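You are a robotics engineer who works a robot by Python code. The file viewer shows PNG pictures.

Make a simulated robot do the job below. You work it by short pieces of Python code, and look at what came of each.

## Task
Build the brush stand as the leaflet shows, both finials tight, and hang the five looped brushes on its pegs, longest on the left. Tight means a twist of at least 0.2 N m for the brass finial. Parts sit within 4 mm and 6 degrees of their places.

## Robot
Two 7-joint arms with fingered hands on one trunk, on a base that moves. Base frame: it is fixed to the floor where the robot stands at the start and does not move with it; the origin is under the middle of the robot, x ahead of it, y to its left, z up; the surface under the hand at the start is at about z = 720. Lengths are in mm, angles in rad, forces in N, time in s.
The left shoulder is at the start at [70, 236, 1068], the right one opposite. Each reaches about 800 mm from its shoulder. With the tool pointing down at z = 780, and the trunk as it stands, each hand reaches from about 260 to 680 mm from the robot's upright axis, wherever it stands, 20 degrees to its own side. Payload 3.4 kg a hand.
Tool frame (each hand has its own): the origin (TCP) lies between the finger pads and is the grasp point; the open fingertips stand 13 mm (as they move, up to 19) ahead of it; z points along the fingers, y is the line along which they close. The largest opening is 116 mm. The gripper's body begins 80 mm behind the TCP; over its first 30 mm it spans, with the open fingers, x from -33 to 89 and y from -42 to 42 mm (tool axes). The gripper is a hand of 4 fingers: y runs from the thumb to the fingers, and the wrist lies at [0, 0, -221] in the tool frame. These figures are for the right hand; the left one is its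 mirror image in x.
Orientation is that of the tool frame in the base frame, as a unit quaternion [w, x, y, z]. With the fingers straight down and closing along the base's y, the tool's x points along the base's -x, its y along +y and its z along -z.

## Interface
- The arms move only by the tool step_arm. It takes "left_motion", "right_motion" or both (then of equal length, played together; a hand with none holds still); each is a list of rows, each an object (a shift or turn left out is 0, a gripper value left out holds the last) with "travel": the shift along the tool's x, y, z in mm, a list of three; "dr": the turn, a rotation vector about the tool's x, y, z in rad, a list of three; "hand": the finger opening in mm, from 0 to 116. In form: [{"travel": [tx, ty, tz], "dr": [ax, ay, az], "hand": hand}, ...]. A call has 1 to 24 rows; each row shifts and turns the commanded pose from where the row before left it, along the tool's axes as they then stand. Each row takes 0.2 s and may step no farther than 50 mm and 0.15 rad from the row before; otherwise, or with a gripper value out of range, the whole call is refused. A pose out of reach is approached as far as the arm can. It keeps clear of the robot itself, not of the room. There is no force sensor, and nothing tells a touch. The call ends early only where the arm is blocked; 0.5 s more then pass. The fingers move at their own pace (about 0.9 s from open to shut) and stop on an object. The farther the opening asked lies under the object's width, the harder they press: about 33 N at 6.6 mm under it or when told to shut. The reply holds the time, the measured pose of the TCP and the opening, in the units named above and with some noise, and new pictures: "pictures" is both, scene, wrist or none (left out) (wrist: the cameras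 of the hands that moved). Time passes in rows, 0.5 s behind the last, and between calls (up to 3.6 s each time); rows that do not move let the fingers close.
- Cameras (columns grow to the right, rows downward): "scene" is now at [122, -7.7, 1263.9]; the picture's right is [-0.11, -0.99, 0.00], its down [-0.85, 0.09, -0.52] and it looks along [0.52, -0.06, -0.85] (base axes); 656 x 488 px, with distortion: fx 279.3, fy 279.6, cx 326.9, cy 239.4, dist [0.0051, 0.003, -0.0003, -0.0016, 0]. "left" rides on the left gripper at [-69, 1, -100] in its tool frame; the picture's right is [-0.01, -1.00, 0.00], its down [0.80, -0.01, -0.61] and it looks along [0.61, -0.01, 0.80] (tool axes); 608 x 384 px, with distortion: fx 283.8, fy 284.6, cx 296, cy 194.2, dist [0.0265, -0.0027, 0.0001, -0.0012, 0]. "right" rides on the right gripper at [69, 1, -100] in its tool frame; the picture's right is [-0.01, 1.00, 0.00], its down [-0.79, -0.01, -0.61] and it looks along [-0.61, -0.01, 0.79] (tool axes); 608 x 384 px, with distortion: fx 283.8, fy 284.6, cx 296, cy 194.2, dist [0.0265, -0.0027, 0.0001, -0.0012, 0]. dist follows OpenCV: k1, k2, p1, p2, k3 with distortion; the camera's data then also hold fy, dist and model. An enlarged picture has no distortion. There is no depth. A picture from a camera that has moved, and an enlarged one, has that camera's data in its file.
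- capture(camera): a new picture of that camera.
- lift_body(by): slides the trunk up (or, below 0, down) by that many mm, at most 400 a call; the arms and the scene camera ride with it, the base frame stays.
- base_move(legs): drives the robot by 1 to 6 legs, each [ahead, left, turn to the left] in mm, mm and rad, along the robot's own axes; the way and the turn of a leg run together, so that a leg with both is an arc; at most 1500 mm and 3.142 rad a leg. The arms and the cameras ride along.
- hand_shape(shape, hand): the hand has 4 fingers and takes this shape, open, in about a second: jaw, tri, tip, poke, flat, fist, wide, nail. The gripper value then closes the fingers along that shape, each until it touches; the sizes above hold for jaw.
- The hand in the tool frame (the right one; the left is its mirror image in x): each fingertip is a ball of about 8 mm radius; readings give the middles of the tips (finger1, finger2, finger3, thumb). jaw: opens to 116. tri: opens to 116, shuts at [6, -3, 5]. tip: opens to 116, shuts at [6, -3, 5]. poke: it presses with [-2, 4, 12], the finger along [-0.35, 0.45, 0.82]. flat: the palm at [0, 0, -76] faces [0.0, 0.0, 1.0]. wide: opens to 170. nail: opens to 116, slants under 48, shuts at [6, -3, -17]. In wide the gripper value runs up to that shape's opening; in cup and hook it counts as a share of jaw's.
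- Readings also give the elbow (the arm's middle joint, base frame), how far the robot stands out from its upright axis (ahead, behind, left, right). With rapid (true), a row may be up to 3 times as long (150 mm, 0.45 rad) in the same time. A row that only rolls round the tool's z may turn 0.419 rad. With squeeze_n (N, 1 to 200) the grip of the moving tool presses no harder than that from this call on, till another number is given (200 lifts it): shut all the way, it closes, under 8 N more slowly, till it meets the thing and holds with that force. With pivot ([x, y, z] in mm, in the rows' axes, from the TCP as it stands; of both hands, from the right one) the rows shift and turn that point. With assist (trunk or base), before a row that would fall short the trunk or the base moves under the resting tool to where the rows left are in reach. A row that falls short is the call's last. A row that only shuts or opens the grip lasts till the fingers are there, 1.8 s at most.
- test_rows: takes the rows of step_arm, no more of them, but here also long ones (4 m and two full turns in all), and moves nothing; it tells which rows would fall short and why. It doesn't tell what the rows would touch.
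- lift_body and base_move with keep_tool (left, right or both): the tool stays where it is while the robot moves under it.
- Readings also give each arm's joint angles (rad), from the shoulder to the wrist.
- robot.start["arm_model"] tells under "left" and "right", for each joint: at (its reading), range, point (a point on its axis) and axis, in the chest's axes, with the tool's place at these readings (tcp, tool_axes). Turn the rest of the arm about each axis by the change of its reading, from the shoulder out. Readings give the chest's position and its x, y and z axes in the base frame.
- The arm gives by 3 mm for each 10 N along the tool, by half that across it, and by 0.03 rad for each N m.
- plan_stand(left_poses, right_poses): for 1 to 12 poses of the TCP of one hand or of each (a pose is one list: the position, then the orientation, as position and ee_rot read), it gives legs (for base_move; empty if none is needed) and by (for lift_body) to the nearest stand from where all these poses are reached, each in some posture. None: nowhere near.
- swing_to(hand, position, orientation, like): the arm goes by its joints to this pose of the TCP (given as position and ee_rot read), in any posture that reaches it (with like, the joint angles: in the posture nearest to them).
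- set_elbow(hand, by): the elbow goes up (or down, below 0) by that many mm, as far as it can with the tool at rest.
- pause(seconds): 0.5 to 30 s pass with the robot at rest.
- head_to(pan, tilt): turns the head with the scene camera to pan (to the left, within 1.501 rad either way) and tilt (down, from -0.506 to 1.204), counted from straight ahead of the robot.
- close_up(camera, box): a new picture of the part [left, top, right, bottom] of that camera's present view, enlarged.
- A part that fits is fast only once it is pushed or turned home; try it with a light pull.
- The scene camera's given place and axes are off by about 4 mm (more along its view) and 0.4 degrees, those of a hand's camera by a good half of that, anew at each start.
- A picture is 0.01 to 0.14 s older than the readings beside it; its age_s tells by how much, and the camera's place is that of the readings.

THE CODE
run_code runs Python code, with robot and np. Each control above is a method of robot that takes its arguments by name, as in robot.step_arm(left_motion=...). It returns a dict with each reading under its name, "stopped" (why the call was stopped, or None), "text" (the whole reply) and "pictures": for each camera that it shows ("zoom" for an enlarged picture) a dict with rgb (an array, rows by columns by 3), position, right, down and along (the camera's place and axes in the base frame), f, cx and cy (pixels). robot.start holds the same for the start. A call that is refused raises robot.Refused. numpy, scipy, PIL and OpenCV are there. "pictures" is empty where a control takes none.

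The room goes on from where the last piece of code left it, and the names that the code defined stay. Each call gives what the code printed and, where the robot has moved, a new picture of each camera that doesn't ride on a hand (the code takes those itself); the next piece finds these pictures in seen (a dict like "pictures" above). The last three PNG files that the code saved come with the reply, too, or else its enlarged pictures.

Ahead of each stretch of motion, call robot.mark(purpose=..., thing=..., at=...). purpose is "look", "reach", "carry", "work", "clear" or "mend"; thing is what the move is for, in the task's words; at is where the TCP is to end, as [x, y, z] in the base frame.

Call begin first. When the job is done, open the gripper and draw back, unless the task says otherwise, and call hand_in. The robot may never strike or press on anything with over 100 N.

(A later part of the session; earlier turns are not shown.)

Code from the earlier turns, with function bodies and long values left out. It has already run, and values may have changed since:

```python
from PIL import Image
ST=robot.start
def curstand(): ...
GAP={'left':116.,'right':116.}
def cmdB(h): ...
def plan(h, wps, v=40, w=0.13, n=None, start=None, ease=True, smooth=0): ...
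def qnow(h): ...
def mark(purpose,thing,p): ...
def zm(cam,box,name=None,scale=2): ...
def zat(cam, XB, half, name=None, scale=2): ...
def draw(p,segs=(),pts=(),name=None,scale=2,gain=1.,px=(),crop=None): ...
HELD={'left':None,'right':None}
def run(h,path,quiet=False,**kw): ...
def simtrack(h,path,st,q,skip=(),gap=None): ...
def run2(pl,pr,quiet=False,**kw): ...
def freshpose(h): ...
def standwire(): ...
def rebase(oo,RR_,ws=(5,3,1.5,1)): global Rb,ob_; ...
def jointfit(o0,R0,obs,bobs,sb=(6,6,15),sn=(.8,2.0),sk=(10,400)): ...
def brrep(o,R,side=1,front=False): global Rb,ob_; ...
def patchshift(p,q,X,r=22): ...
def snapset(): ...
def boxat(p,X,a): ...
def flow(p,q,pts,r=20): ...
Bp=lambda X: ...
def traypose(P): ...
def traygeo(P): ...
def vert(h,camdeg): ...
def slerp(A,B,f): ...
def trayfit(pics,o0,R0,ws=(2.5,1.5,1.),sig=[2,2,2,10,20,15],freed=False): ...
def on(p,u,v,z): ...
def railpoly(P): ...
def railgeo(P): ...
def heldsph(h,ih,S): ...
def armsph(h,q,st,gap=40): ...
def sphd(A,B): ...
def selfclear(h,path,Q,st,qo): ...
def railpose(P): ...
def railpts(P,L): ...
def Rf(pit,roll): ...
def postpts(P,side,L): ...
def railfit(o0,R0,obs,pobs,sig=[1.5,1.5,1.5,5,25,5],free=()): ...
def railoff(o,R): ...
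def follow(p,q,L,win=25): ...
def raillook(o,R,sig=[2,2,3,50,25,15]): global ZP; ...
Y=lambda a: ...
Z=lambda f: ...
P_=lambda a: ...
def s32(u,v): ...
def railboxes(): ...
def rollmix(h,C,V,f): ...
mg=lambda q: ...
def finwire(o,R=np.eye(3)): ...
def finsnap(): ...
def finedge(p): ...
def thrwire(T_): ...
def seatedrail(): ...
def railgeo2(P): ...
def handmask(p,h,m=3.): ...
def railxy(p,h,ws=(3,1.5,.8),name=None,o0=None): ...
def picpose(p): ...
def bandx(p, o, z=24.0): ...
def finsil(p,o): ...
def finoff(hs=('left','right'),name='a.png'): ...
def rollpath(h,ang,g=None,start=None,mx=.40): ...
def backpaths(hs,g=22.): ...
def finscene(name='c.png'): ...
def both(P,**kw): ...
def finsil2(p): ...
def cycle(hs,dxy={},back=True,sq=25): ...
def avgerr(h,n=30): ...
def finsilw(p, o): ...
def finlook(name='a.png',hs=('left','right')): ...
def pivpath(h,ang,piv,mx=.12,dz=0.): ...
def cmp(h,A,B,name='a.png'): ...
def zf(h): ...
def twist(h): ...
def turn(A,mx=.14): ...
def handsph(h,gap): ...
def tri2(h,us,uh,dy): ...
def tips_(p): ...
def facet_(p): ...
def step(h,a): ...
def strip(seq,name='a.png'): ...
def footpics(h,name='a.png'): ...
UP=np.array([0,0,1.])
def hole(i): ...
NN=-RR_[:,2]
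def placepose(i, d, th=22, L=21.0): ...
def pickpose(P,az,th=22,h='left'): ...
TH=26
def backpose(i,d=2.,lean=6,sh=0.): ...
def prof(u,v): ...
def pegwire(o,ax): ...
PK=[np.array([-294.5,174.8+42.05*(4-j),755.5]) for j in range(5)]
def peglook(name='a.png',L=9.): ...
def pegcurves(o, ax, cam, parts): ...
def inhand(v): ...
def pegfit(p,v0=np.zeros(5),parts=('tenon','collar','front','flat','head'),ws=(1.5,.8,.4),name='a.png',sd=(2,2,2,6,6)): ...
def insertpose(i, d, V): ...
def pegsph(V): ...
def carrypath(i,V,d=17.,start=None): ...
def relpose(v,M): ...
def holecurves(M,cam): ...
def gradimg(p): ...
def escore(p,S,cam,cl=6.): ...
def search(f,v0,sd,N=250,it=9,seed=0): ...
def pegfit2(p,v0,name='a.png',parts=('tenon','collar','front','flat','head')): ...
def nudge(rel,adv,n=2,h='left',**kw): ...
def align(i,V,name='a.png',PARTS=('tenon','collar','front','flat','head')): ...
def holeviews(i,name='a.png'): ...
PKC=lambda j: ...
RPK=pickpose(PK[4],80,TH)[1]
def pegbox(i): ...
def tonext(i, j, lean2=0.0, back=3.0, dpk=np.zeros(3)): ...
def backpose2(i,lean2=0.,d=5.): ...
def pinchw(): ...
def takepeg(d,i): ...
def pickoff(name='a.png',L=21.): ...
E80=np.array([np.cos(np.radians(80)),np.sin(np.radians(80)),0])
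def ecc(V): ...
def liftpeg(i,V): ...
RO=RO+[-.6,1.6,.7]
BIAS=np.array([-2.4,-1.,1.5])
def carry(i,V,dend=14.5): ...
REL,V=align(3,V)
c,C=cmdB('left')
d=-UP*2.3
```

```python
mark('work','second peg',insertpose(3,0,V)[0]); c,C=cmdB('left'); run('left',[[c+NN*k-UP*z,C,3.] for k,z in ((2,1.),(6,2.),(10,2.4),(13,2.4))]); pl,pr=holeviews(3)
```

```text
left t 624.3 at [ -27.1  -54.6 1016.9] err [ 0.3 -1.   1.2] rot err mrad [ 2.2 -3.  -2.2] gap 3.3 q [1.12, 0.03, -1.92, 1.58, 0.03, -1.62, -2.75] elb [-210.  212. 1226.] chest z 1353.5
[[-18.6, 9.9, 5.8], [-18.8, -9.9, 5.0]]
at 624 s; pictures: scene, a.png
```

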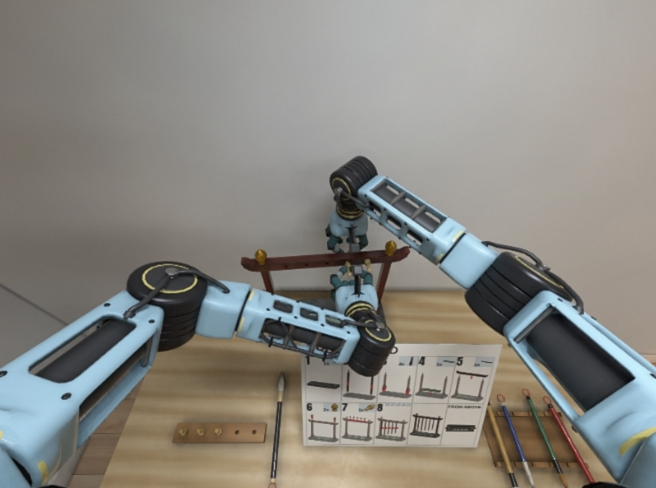

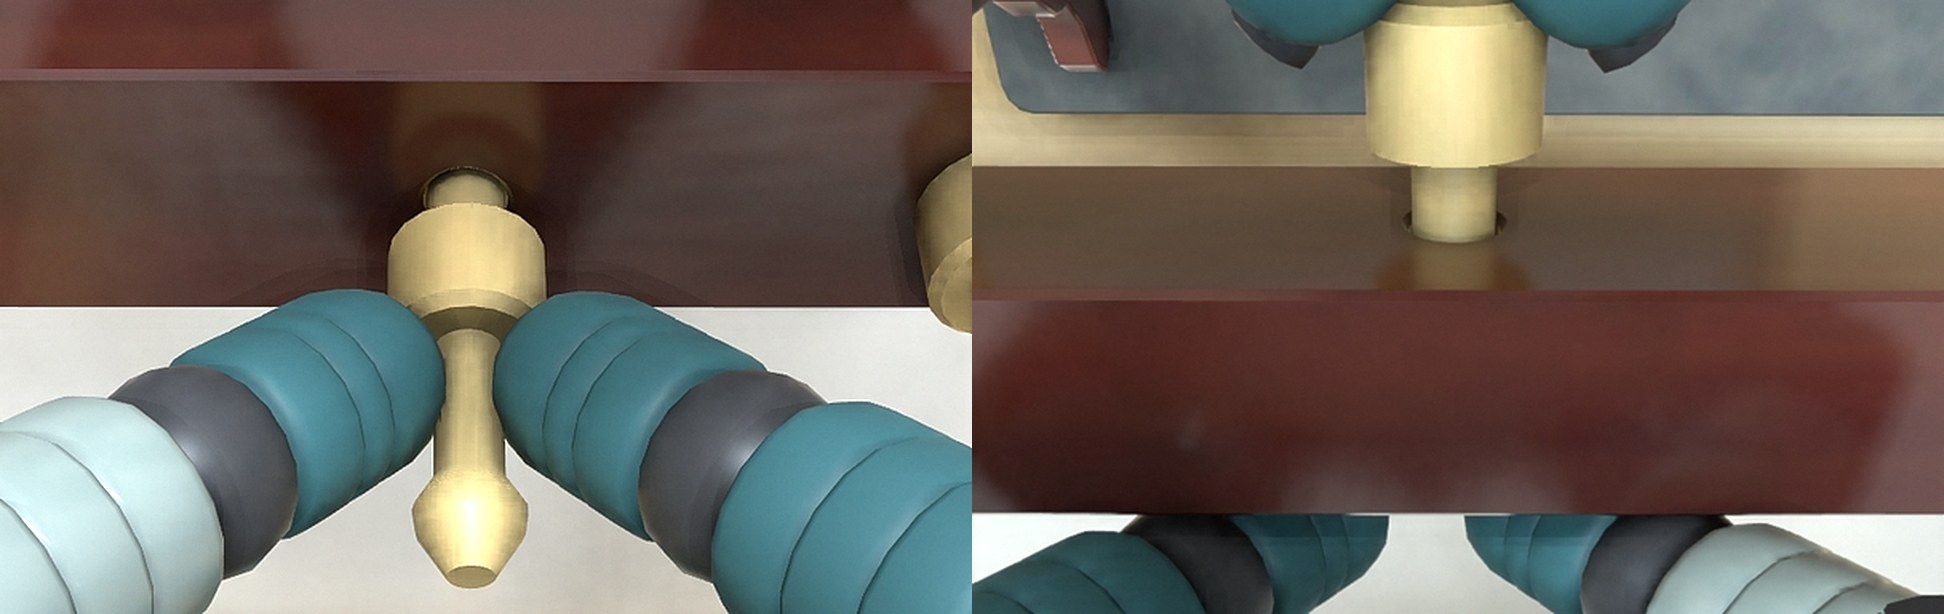

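```python
c,C=cmdB('left'); run('left',[[c+NN*k-UP*z,C,3.] for k,z in ((4,.3),(8.5,.5),(11.5,.5))]); pl,pr=holeviews(3)
```

```text
left t 625.5 at [ -18.8  -54.5 1015.6] err [-2.8 -2.   0.4] rot err mrad [ 1.5 -7.4 -5. ] gap 3.1 q [1.13, 0.03, -1.92, 1.56, 0.03, -1.59, -2.76] elb [-209.  212. 1226.] chest z 1353.3
[[-18.9, 11.1, 4.0], [-17.6, -9.4, 4.2]]
at 625 s; pictures: scene, a.png
```

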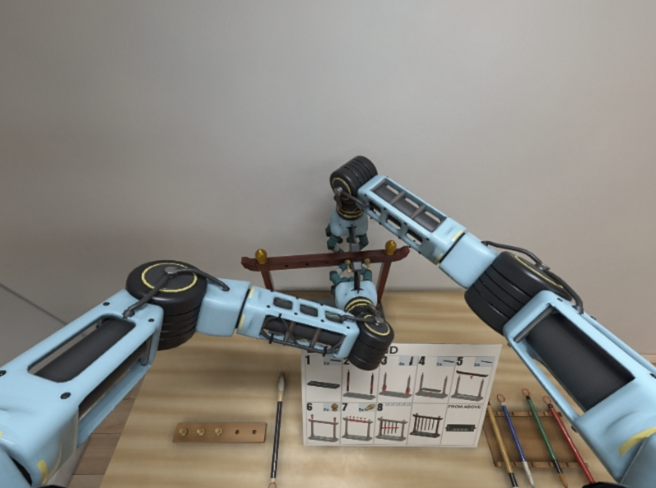

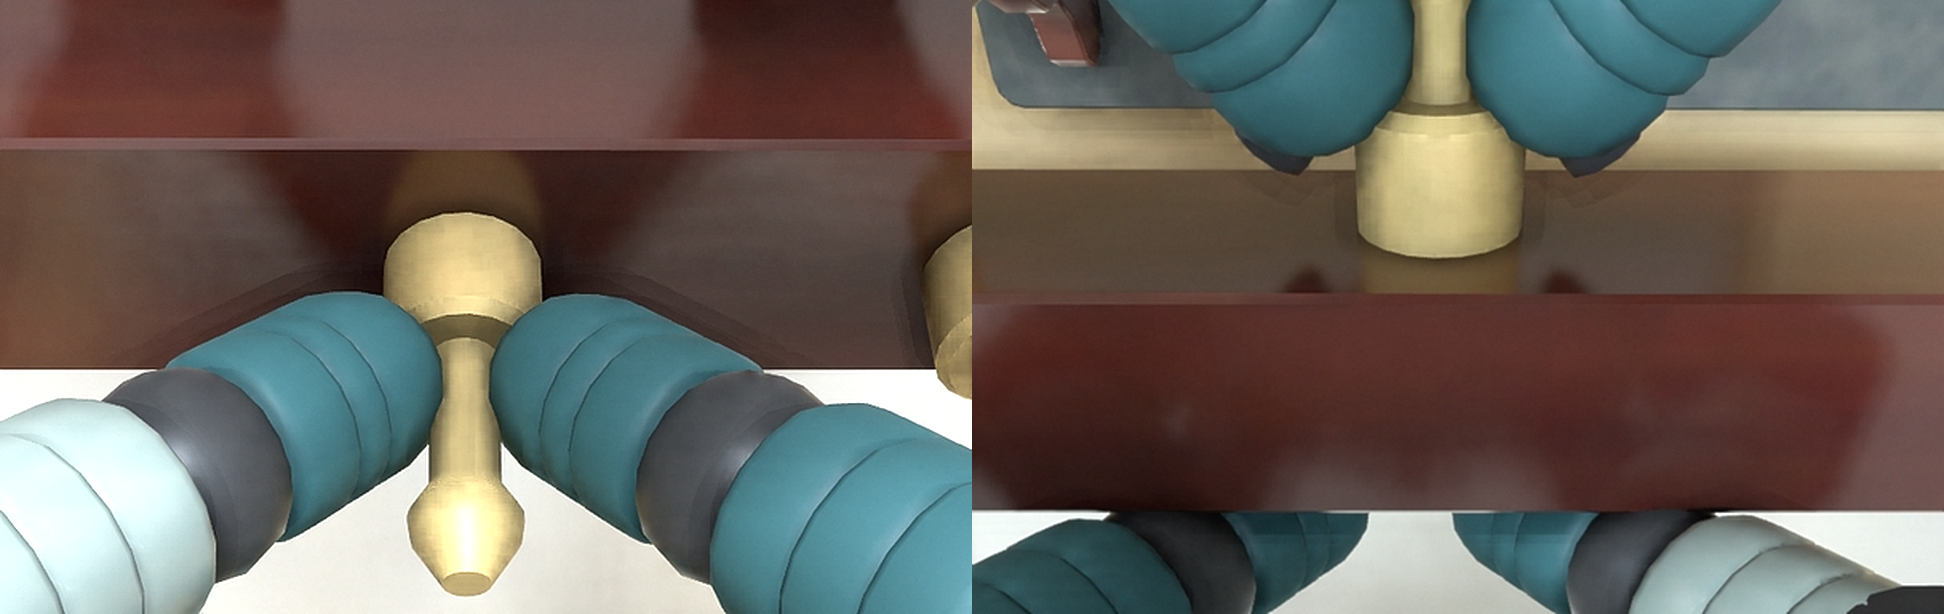

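```python
def joint(i,name='a.png'):
    pr=zat('right',hole(i)+NN*2,12); pl=zm('left',[246,80,346,143])
    Image.fromarray(np.hstack([draw(pl,scale=1.6,gain=1.5),draw(pr,scale=1.6,gain=1.6)])).save(name); return pl,pr
pl,pr=joint(3); V2,_=pegfit2(zm('left',[211,52,381,180]),np.array([4,1.,-1,0,0]),None,('collar','front','flat','head')); print(ecc(V2))
```

```text
coarse [ 3.8  1.5 -0.3  2.9 -2. ] 5.53
  peg in hand [ 3.9  1.4  0.5  3.8 -1.5] sd [0.3 0.1 0.7 0.8 0.2] n 27 res 0.17
(np.float64(3.66), np.float64(15.5))
at 625 s; pictures: a.png
```

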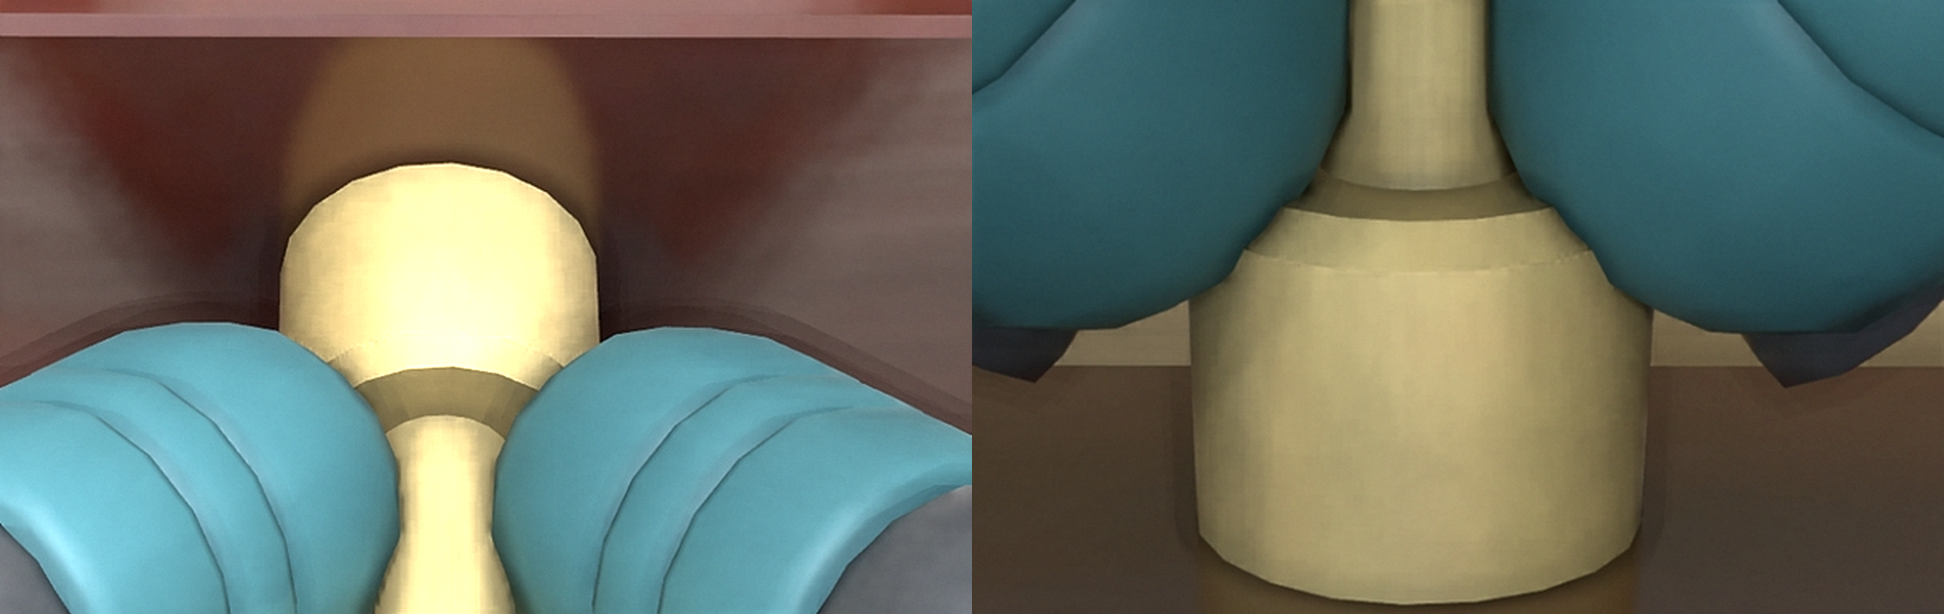

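```python
c,C=cmdB('left'); run('left',[[c+NN*k+UP*z,C,3.] for k,z in ((.5,1.5),(2,1.7))]); pl,pr=holeviews(3); pl,pr=joint(3,'b.png')
```

```text
left t 626.5 at [ -17.7  -53.8 1017.3] err [-3.7 -1.5  0.4] rot err mrad [ 1.5 -6.4 -5.1] gap 3.9 q [1.13, 0.03, -1.92, 1.56, 0.04, -1.59, -2.76] elb [-210.  214. 1226.] chest z 1353.2
[[-19.0, 10.1, 3.8], [-17.6, -9.4, 4.2]]
at 626 s; pictures: scene, a.png, b.png
```

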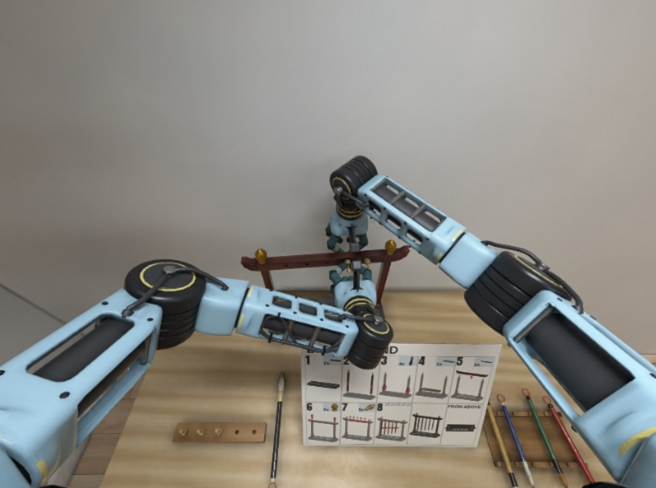

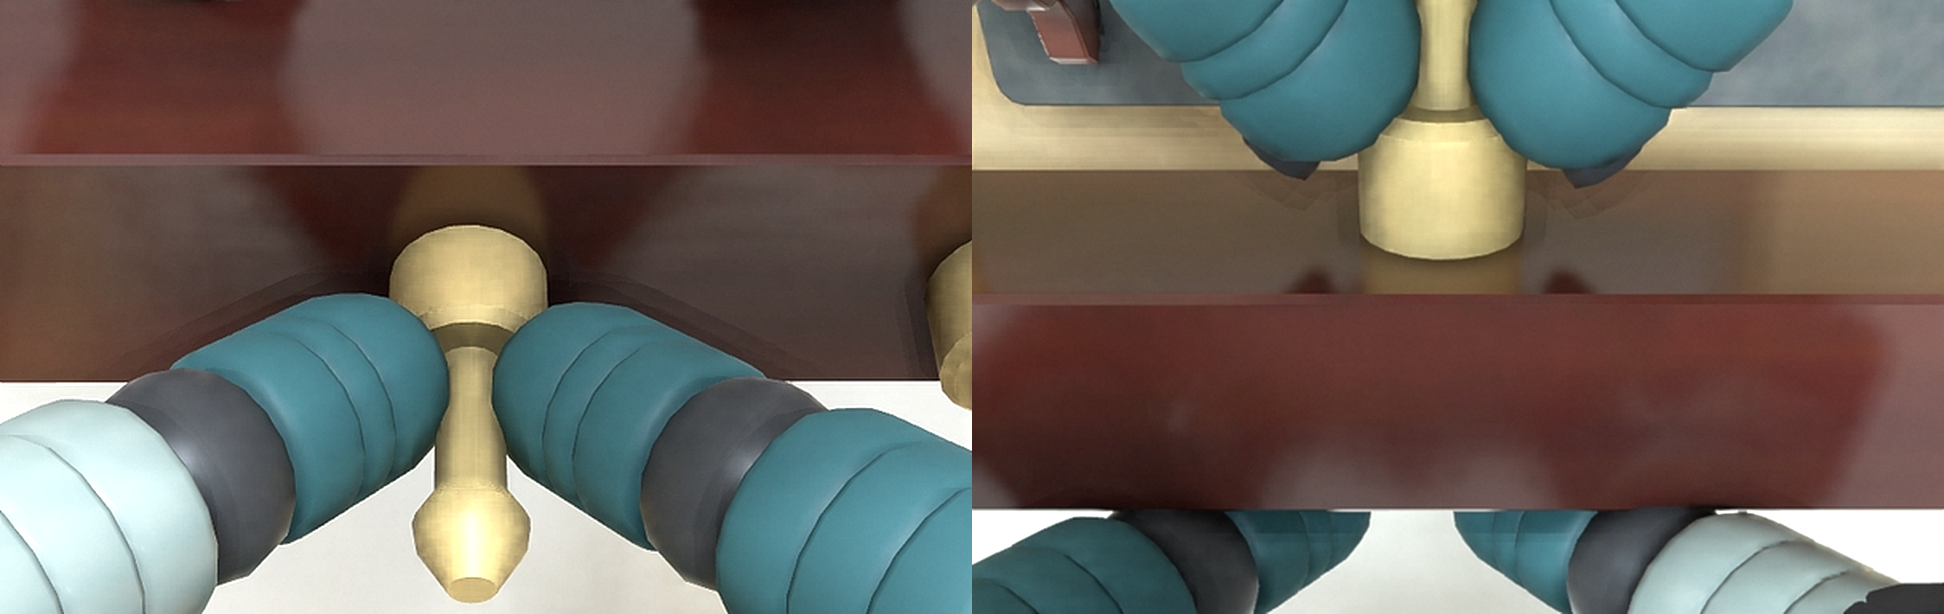

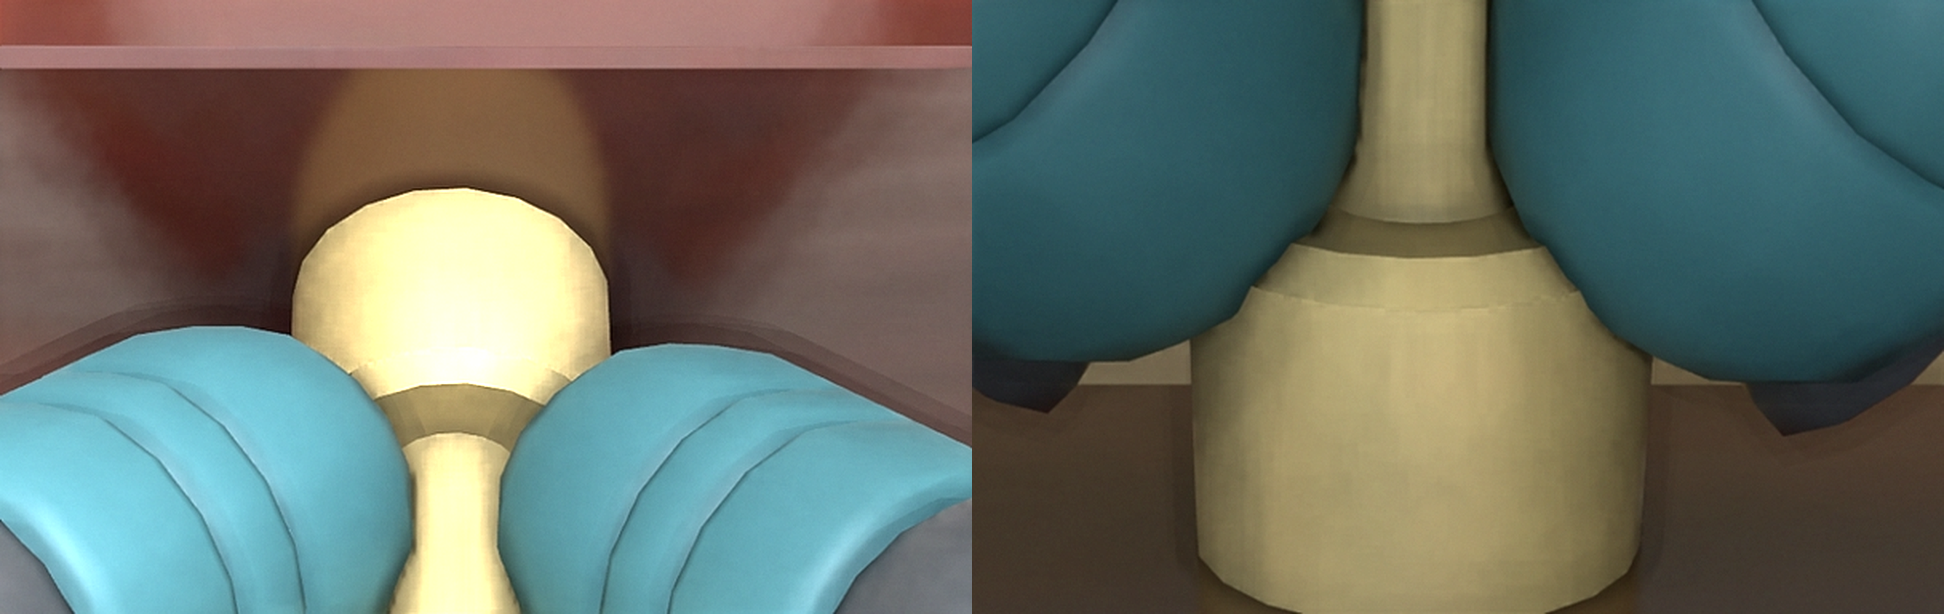

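```python
c,C=cmdB('left'); run('left',[[c-NN*k-UP*z,C,3.] for k,z in ((6,.5),(14,1.),(19,1.))]); pl,pr=holeviews(3)
```

```text
left t 627.7 at [ -32.2  -53.1 1015.9] err [0.8 1.  0. ] rot err mrad [ 3.3 -1.9 -4.1] gap 1.8 q [1.12, 0.03, -1.93, 1.6, 0.03, -1.64, -2.75] elb [-213.  215. 1226.] chest z 1353.5
[[-18.8, 9.5, 4.1], [-18.9, -8.7, 4.4]]
at 628 s; pictures: scene, a.png
```

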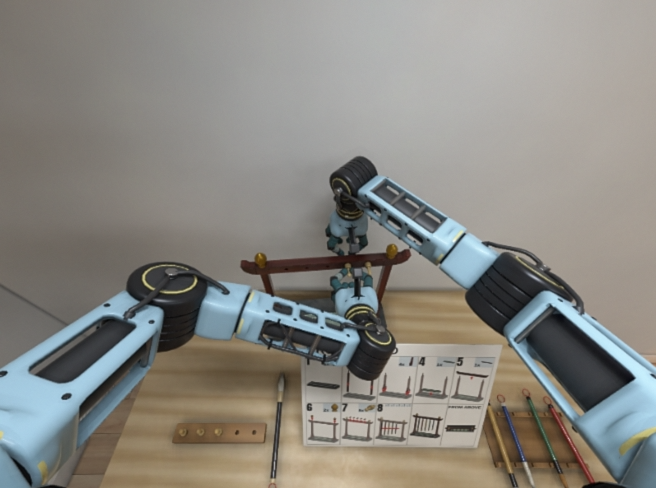

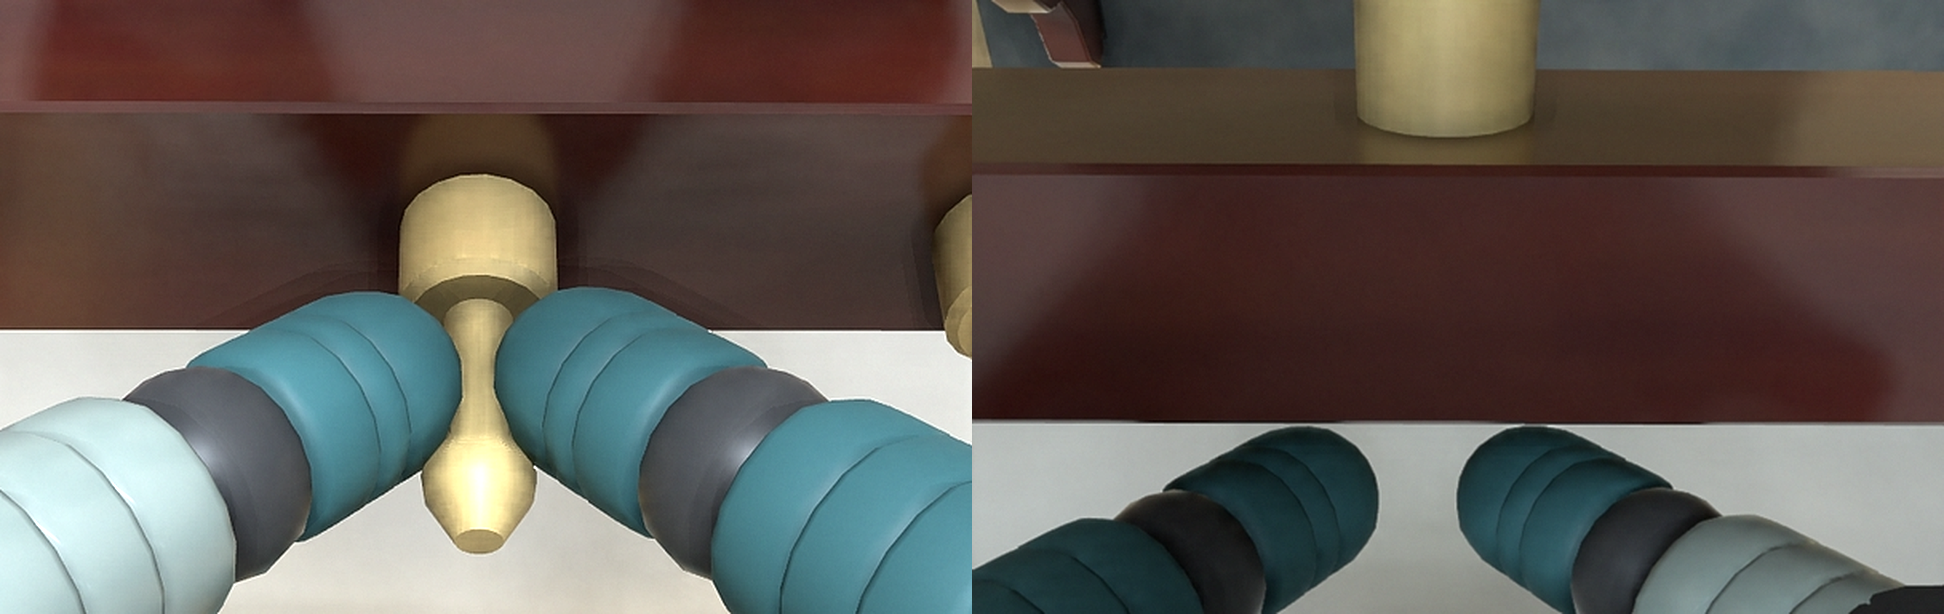

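```python
PKC=lambda j:np.array([-300.3,201.+42.05*(3-j),768.9])
tonext(3,2,lean2=5,back=4.); d=pickoff(L=20)
def pickerr(d): e=d+E80*2.2+[0,0,20.]; e=e-RPK[:,1]*.4; print('  move by',e.round(1)); return e
e=pickerr(d)
```

```text
25 False 0.0 {'leaf': (26, 'hand', 2), 'rail1': (19, 'hand', 0), 'rail2': (3, 'hand', 0), 'rail3': (21, 'hand', 0), 'peg4': (9, 'hand', 0)}
Traceback (most recent call last):
  File "code360", line 2, in <module>
    tonext(3,2,lean2=5,back=4.); d=pickoff(L=20)
    ~~~~~~^^^^^^^^^^^^^^^^^^^^^
  File "code344", line 7, in tonext
    ok,mj,w,Q=simtrack('left',PL,curstand(),qnow('left'),skip=('peg%d'%i,'table')); print(len(PL),ok,mj,w); assert ok and w.get('leaf',(99,))[0]>12
                                                                                                                   ^^^^^^^^^^^^^^^^^^^^^^^^^^^^^^^^
AssertionError
at 628 s; pictures: none, as the robot has not moved
```

```python
def retreatpath(c,C,p,R,back=3.,g=24.):
    c1=c+NN*back; pe=c-NN*32+[0,6,8]; y=max(c[1]+25,135); g0=GAP['left']; GAP['left']=g
    PL=[[c1,C,g],[c1,C,g],[c-NN*8,C,g]]+plan('left',[(pe,C,g),(np.r_[pe[0]-30,y,1045],slerp(C,R,.12),g),(np.r_[(p[0]+pe[0]-20)/2-20,(p[1]+y)/2,960],slerp(C,R,.58),g),(p+[0,3,60],R,g),(p+[0,1,22],R,g)],v=42,smooth=2,start=(c-NN*8,C),ease=False)+[[p+[0,.4,8],R,g],[p,R,g]]; GAP['left']=g0; return PL
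c,C=cmdB('left'); st=curstand()
for j in (2,1,0):
    for az in (90,100,112,125):
        p,R=pickpose(PK[j]*[1,1,0]+[0,0,758],az,TH); PL=retreatpath(c,C,p,R); ok,mj,w,Q=simtrack('left',PL,st,qnow('left'),skip=('peg3','peg4','table','rail1','rail2','rail3','rail4')); Q=np.array(Q); print(j,az,len(PL),ok,mj,w,Q[-1].round(2),'max step',np.abs(np.diff(Q,axis=0)).max().round(2))
```

```text
2 90 25 True 0.07 {'leaf': (26, 'hand', 2)} [ 0.8  1.1 -2.   1.7  1.6 -0.2 -2.8] max step 0.35
2 100 26 True 0.07 {'leaf': (26, 'hand', 2)} [ 0.7  1.1 -2.   1.7  1.1 -0.1 -2.2] max step 0.27
2 112 27 True 0.07 {'leaf': (26, 'hand', 2)} [ 0.5  1.2 -1.8  1.7  0.5 -0.1 -1.5] max step 0.16
2 125 28 True 0.07 {'leaf': (26, 'hand', 2)} [ 0.3  1.2 -1.7  1.8 -0.1 -0.2 -0.8] max step 0.16
1 90 25 False 0.0 {'leaf': (26, 'hand', 2)} [ 0.3  1.2 -1.4  1.6  1.6 -0.4 -3. ] max step 0.67
1 100 26 True 0.0 {'leaf': (26, 'hand', 2)} [ 0.4  1.2 -1.7  1.6  1.8 -0.2 -3. ] max step 0.51
1 112 27 True 0.05 {'leaf': (26, 'hand', 2)} [ 0.7  1.2 -2.   1.7  0.9 -0.  -1.9] max step 0.28
1 125 28 True 0.06 {'leaf': (26, 'hand', 2)} [ 0.3  1.2 -1.6  1.7 -0.1 -0.1 -0.8] max step 0.16
0 90 25 False 0.0 {'leaf': (26, 'hand', 2)} [ 0.3  1.3 -1.5  1.6  1.6 -0.4 -3. ] max step 0.88
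0 100 26 False 0.0 {'leaf': (26, 'hand', 2)} [-0.2  1.2 -0.9  1.6  1.6 -0.4 -3. ] max step 1.56
0 112 27 False 0.0 {'leaf': (26, 'hand', 2)} [-0.5  1.1 -0.5  1.6  1.6 -0.5 -3. ] max step 1.05
0 125 28 True 0.04 {'leaf': (26, 'hand', 2)} [ 0.3  1.3 -1.6  1.6  0.3  0.  -1.2] max step 0.26
at 628 s; pictures: none, as the robot has not moved
```

```python
for j,azs in ((2,(106,140,155)),(1,(120,140,155,170)),(0,(140,155,170,185))):
    for az in azs:
        p,R=pickpose(PK[j]*[1,1,0]+[0,0,758],az,TH); PL=retreatpath(c,C,p,R); ok,mj,w,Q=simtrack('left',PL,st,qnow('left'),skip=('peg3','peg4','table','rail1','rail2','rail3','rail4')); Q=np.array(Q)
        H=handsph('left',24); X=p+H[:,:3]@R.T; nb=(np.linalg.norm(X-(PK[max(j-1,0)]*[1,1,0]+[0,0,765]),axis=1)-H[:,3]-5).min()
        print(j,az,len(PL),ok,mj,Q[-1].round(2),'max step',np.abs(np.diff(Q,axis=0)).max().round(2),'neighbour',nb.round())
```

```text
2 106 26 True 0.07 [ 0.6  1.1 -1.9  1.7  0.8 -0.1 -1.8] max step 0.18 neighbour 21.0
2 140 29 True 0.09 [ 0.3  1.2 -1.6  1.8 -0.3 -0.4 -0.3] max step 0.2 neighbour 9.0
2 155 30 True 0.11 [ 0.2  1.1 -1.6  1.8 -0.4 -0.6 -0.1] max step 0.2 neighbour 7.0
1 120 28 True 0.05 [ 0.4  1.2 -1.7  1.7  0.2 -0.1 -1.2] max step 0.16 neighbour 15.0
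1 140 29 True 0.07 [ 0.3  1.2 -1.6  1.8 -0.5 -0.3 -0.2] max step 0.26 neighbour 9.0
1 155 30 True 0.09 [ 0.3  1.2 -1.7  1.8 -0.5 -0.5  0.1] max step 0.24 neighbour 7.0
1 170 32 True 0.12 [ 0.2  1.2 -1.6  1.8 -0.5 -0.6  0.2] max step 0.2 neighbour 8.0
0 140 29 True 0.05 [ 0.2  1.3 -1.6  1.7 -0.8 -0.2  0.1] max step 0.4 neighbour 8.0
0 155 30 True 0.07 [ 0.3  1.3 -1.7  1.7 -0.7 -0.3  0.3] max step 0.31 neighbour 8.0
0 170 32 True 0.1 [ 0.3  1.2 -1.7  1.8 -0.6 -0.5  0.4] max step 0.23 neighbour 8.0
0 185 33 False 0.0 [ 2.  -0.4 -2.6  2.5 -2.1  0.9 -1.7] max step 1.93 neighbour 8.0
at 628 s; pictures: none, as the robot has not moved
```

```python
EV=lambda az:np.array([np.cos(np.radians(az)),np.sin(np.radians(az)),0])
PC3=np.array([-300.3,201.,768.9])+pickpose(PK[4],80,TH)[1]@[-19,0,5]-2.2*EV(80); print(PC3)
def tonext(i,j,az,lean2=0.,back=3.):
    global RPK,E80
    pegbox(i); HELD['left']=None; c,C=cmdB('left'); E80=EV(az); p,RPK=pickpose(PC3+[0,42.05*(3-j),0]+2.2*E80,az,TH); PL=retreatpath(c,C,p,RPK,back,22.)
    ok,mj,w,Q=simtrack('left',PL,curstand(),qnow('left'),skip=('peg%d'%i,'table')); print(len(PL),ok,mj,w); assert ok and w.get('leaf',(99,))[0]>12
    c,C=cmdB('right'); pb,Rb2=backpose2(i-1,lean2); PR=[[c,C,8.]]*5+plan('right',[((c+pb)/2+NN*3,slerp(C,Rb2,.5),8.),(pb,Rb2,8.)],v=18,smooth=1,start=(c,C))
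    ok,mj,w,Q=simtrack('right',PR,curstand(),qnow('right')); print(len(PR),ok,mj,w,Q[-1].round(2)); assert ok and w.get('wall',(99,))[0]>6
    mark('reach','next peg',p); run2(PL,PR)
def pickerr(d): e=d+E80*2.2+[0,0,20.]; e=e-RPK[:,1]*.4; print('  move by',e.round(1)); return e
tonext(3,2,106,lean2=5,back=4.); d=pickoff(L=20); e=pickerr(d)
```

```text
[-298.1  213.5  756.1]
26 True 0.06 {'leaf': (26, 'hand', 2), 'rail1': (20, 'hand', 0), 'rail2': (3, 'hand', 0), 'rail3': (22, 'hand', 0), 'peg4': (10, 'hand', 0)}
9 True 0.41 {'wall': (14, 'hand', 5), 'rail1': (18, 'hand', 0), 'rail2': (-3, 'hand', 8), 'rail3': (3, 'hand', 8), 'peg4': (31, 'hand', 0), 'peg3': (24, 'hand', 0)} [ 1.1  0.  -1.1  1.  -2.3  1.5  2.3]
left t 634.8 at [-290.7  244.7  768.9] err [3.9 1.4 0. ] rot err mrad [-2.1  3.6 -1.8] gap 22.5 q [0.61, 1.14, -1.91, 1.72, 0.75, -0.13, -1.82] elb [-382.  474. 1236.] chest z 1353.3
right t 634.8 at [  49.5   -0.1 1033.3] err [ 2.3 -1.4 -2.6] rot err mrad [-6.   1.8 -0.6] gap 6.6 q [1.08, 0.04, -1.05, 1.03, -2.26, 1.54, 2.29] elb [-204. -226. 1236.] chest z 1353.3
  seat - pinch [  2.1  -1.8 -19.6] [0.1 0.3 0.3] score 4.9
  move by [1.8 0.5 0.4]
at 635 s; pictures: scene, a.png
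```

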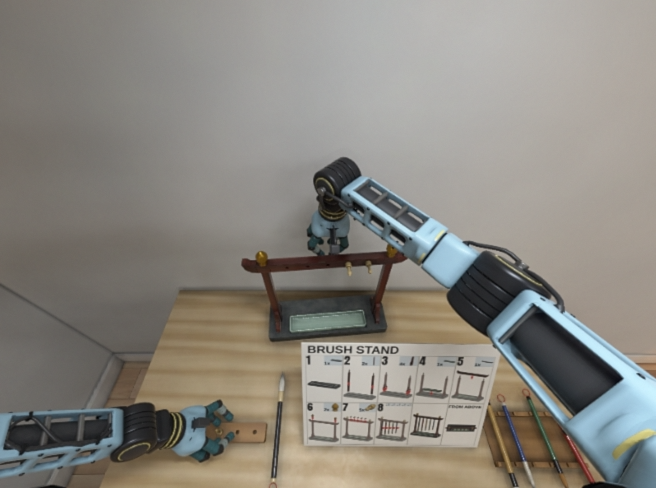

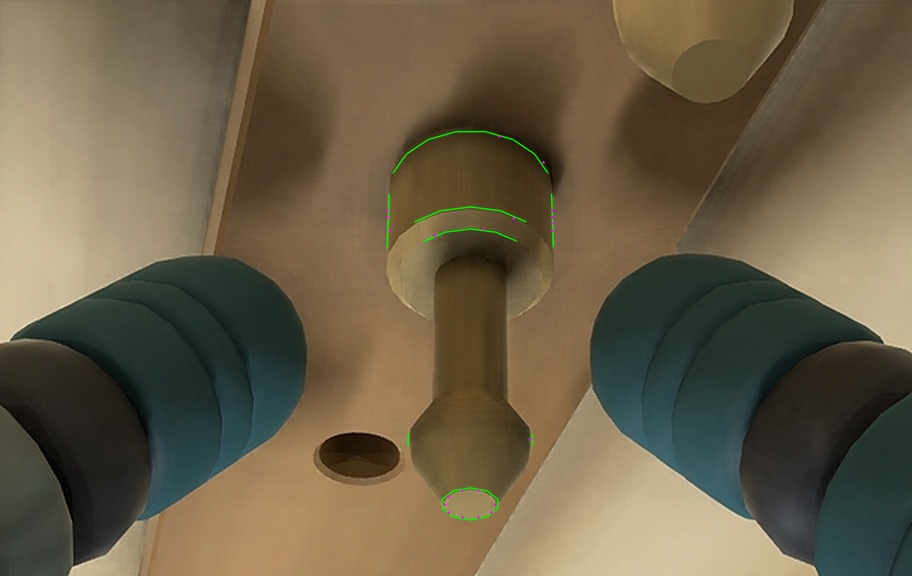

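```python
def closepeg(e,g=2.):
    c,C=cmdB('left'); c=c+e; run('left',[[c,C,12.],[c,C,g],[c,C,g]],squeeze_n=6); print(ST['left_fingertips'][::3])
    pz=zm('left',[211,52,381,180]); V,im=pegfit2(pz,np.array([.8,.3,3.5,0,0.]),'a.png',('collar','front','flat','head')); print(ecc(V)); return V
V=closepeg(e*[.9,.9,0])
```

```text
left t 636.5 at [-287.9  246.2  767.7] err [ 5.1  2.4 -1.2] rot err mrad [-2.1  3.  -4.5] gap 0.0 q [0.63, 1.14, -1.93, 1.72, 0.77, -0.13, -1.82] elb [-381.  472. 1238.] chest z 1353.3
[[-19.8, 11.7, 3.7], [-19.2, -6.1, 4.3]]
  coarse [ 2.2  2.1  2.7  3.3 -1.6] 3.44
  peg in hand [2.7 3.2 4.1 4.5 3.6] sd [0.4 0.1 0.9 1.  0.4] n 22 res 0.11
(np.float64(4.39), np.float64(19.1))
at 637 s; pictures: scene, a.png
```

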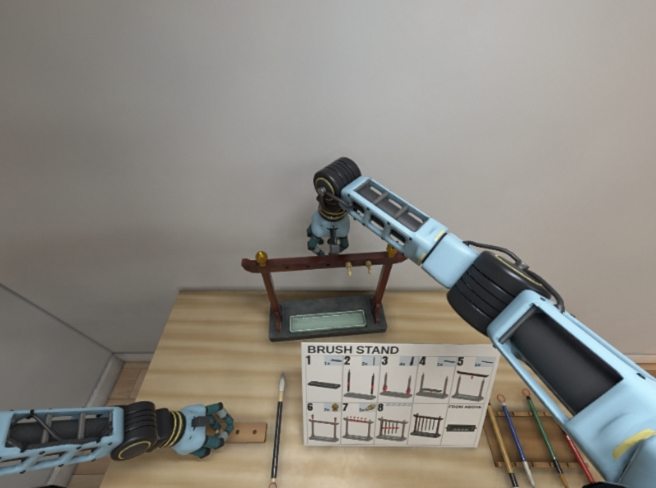

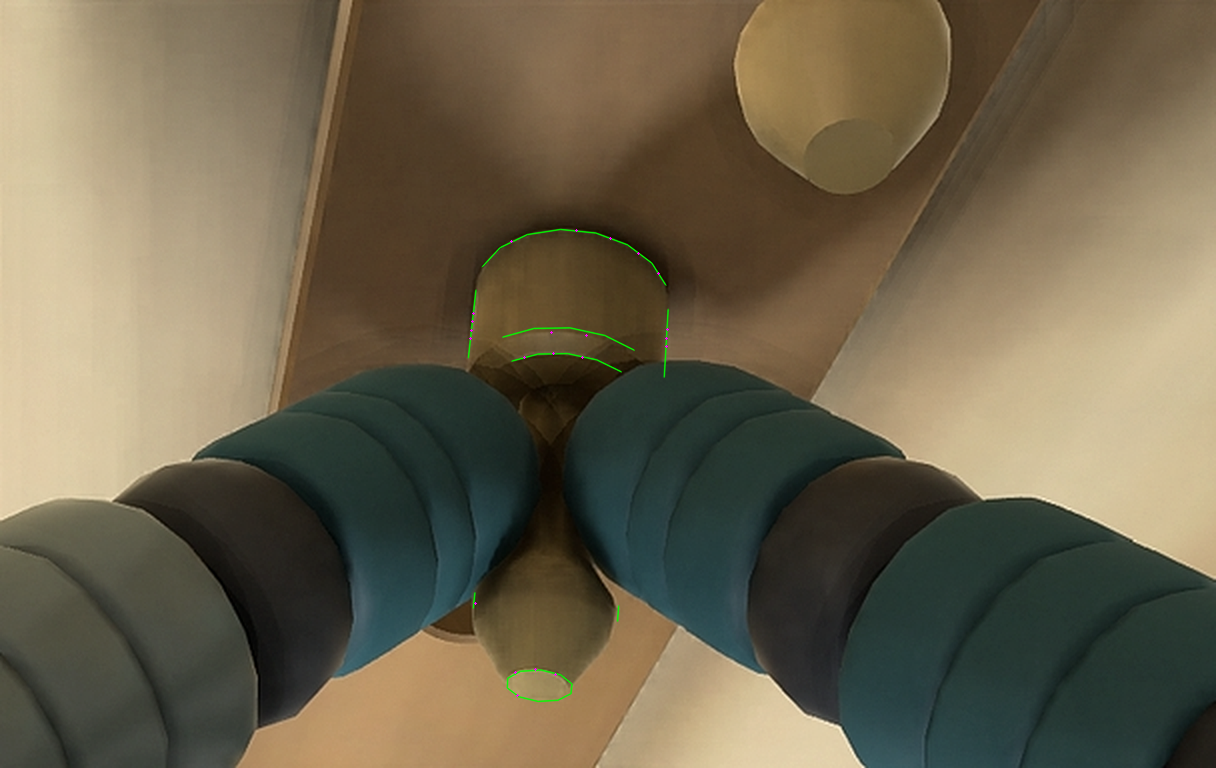

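```python
mark('mend','third peg',cmdB('left')[0]); c,C=cmdB('left'); c2=c+[-.8,-1.,.5]; run('left',[[c,C,13.],[c2,C,13.]]); d=pickoff(L=20); e=pickerr(d); print(e@E80,e@RPK[:,1])
```

```text
left t 637.9 at [-291.3  243.8  769.8] err [2.4 1.  0.4] rot err mrad [-2.1  3.  -4.5] gap 11.9 q [0.62, 1.14, -1.92, 1.72, 0.75, -0.14, -1.82] elb [-381.  472. 1237.] chest z 1353.3
  seat - pinch [ -0.1  -2.6 -20.1] [0.1 0.3 0.2] score 5.0
  move by [-0.3 -0.4 -0.1]
-0.29944631958362994 0.4071815676284768
at 638 s; pictures: scene, a.png
```

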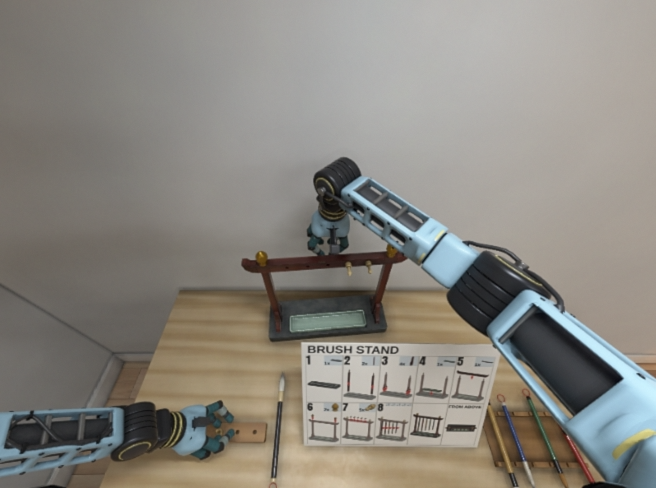

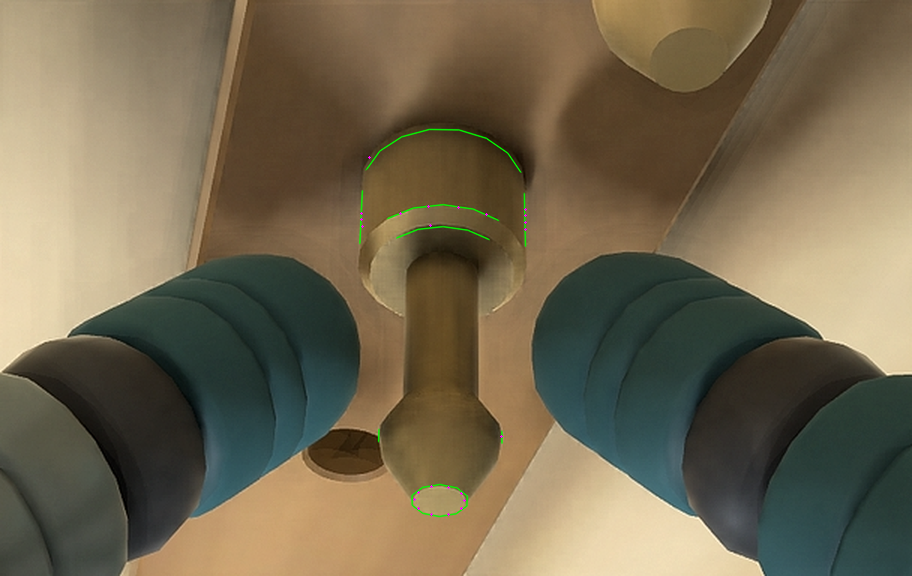

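```python
def closepeg(e=np.zeros(3),g=3.):
    c,C=cmdB('left'); c=c+e; run('left',([[c,C,12.]] if GAP['left']>15 else [])+[[c,C,g],[c,C,g]],squeeze_n=6); print(ST['left_fingertips'][::3])
    pz=zm('left',[211,52,381,180]); V,im=pegfit2(pz,np.array([.8,.3,3.5,0,0.]),'a.png',('collar','front','flat','head')); print(ecc(V)); return V
mark('reach','third peg',cmdB('left')[0]); V=closepeg()
```

```text
left t 639.0 at [-291.4  243.8  769.8] err [2.3 1.  0.4] rot err mrad [-2.1  3.  -4.5] gap 5.0 q [0.62, 1.14, -1.92, 1.72, 0.75, -0.14, -1.82] elb [-381.  472. 1237.] chest z 1353.3
[[-19.3, 9.1, 4.2], [-18.7, -8.6, 4.5]]
  coarse [1.3 0.5 4.2 2.5 0.9] 5.48
  peg in hand [1.2 0.5 4.4 3.2 1.2] sd [0.3 0.1 0.8 0.9 0.3] n 22 res 0.16
(np.float64(3.22), np.float64(20.3))
at 639 s; pictures: scene, a.png
```

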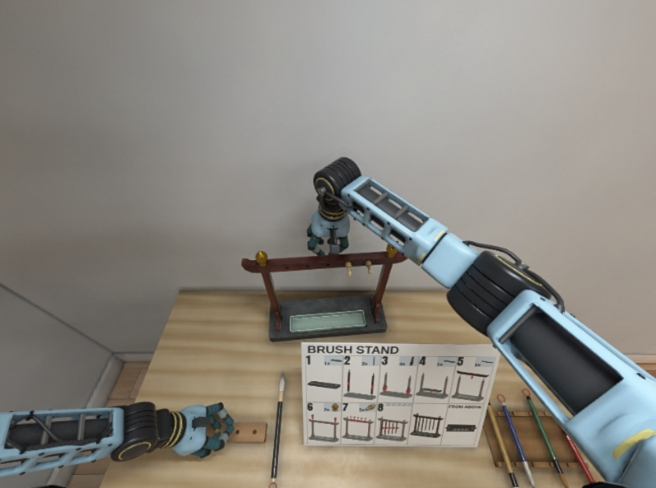

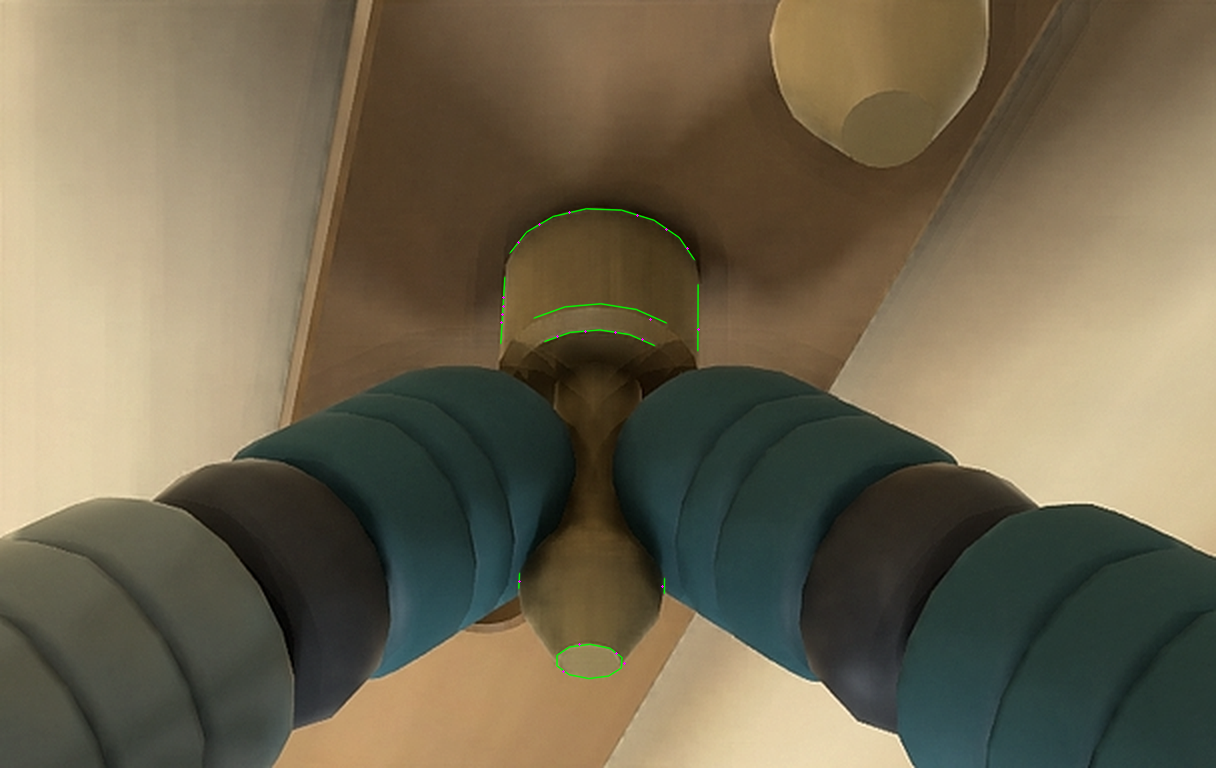

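```python
V=liftpeg(2,V)
```

```text
left t 640.5 at [-290.2  244.9  812.1] err [3.6 2.1 0.7] rot err mrad [ 2.3  4.4 -6.2] gap 4.3 q [0.7, 1.27, -1.94, 1.91, 0.78, -0.22, -1.84] elb [-394.  488. 1267.] chest z 1353.3
half width 8.8
  coarse [1.4 0.3 4.7 3.4 2.1] 5.65
  peg in hand [1.3 0.2 4.6 3.  2.3] sd [0.2 0.1 0.5 0.4 0.2] n 31 res 0.37
(np.float64(3.34), np.float64(20.4))
at 640 s; pictures: scene, a.png
```

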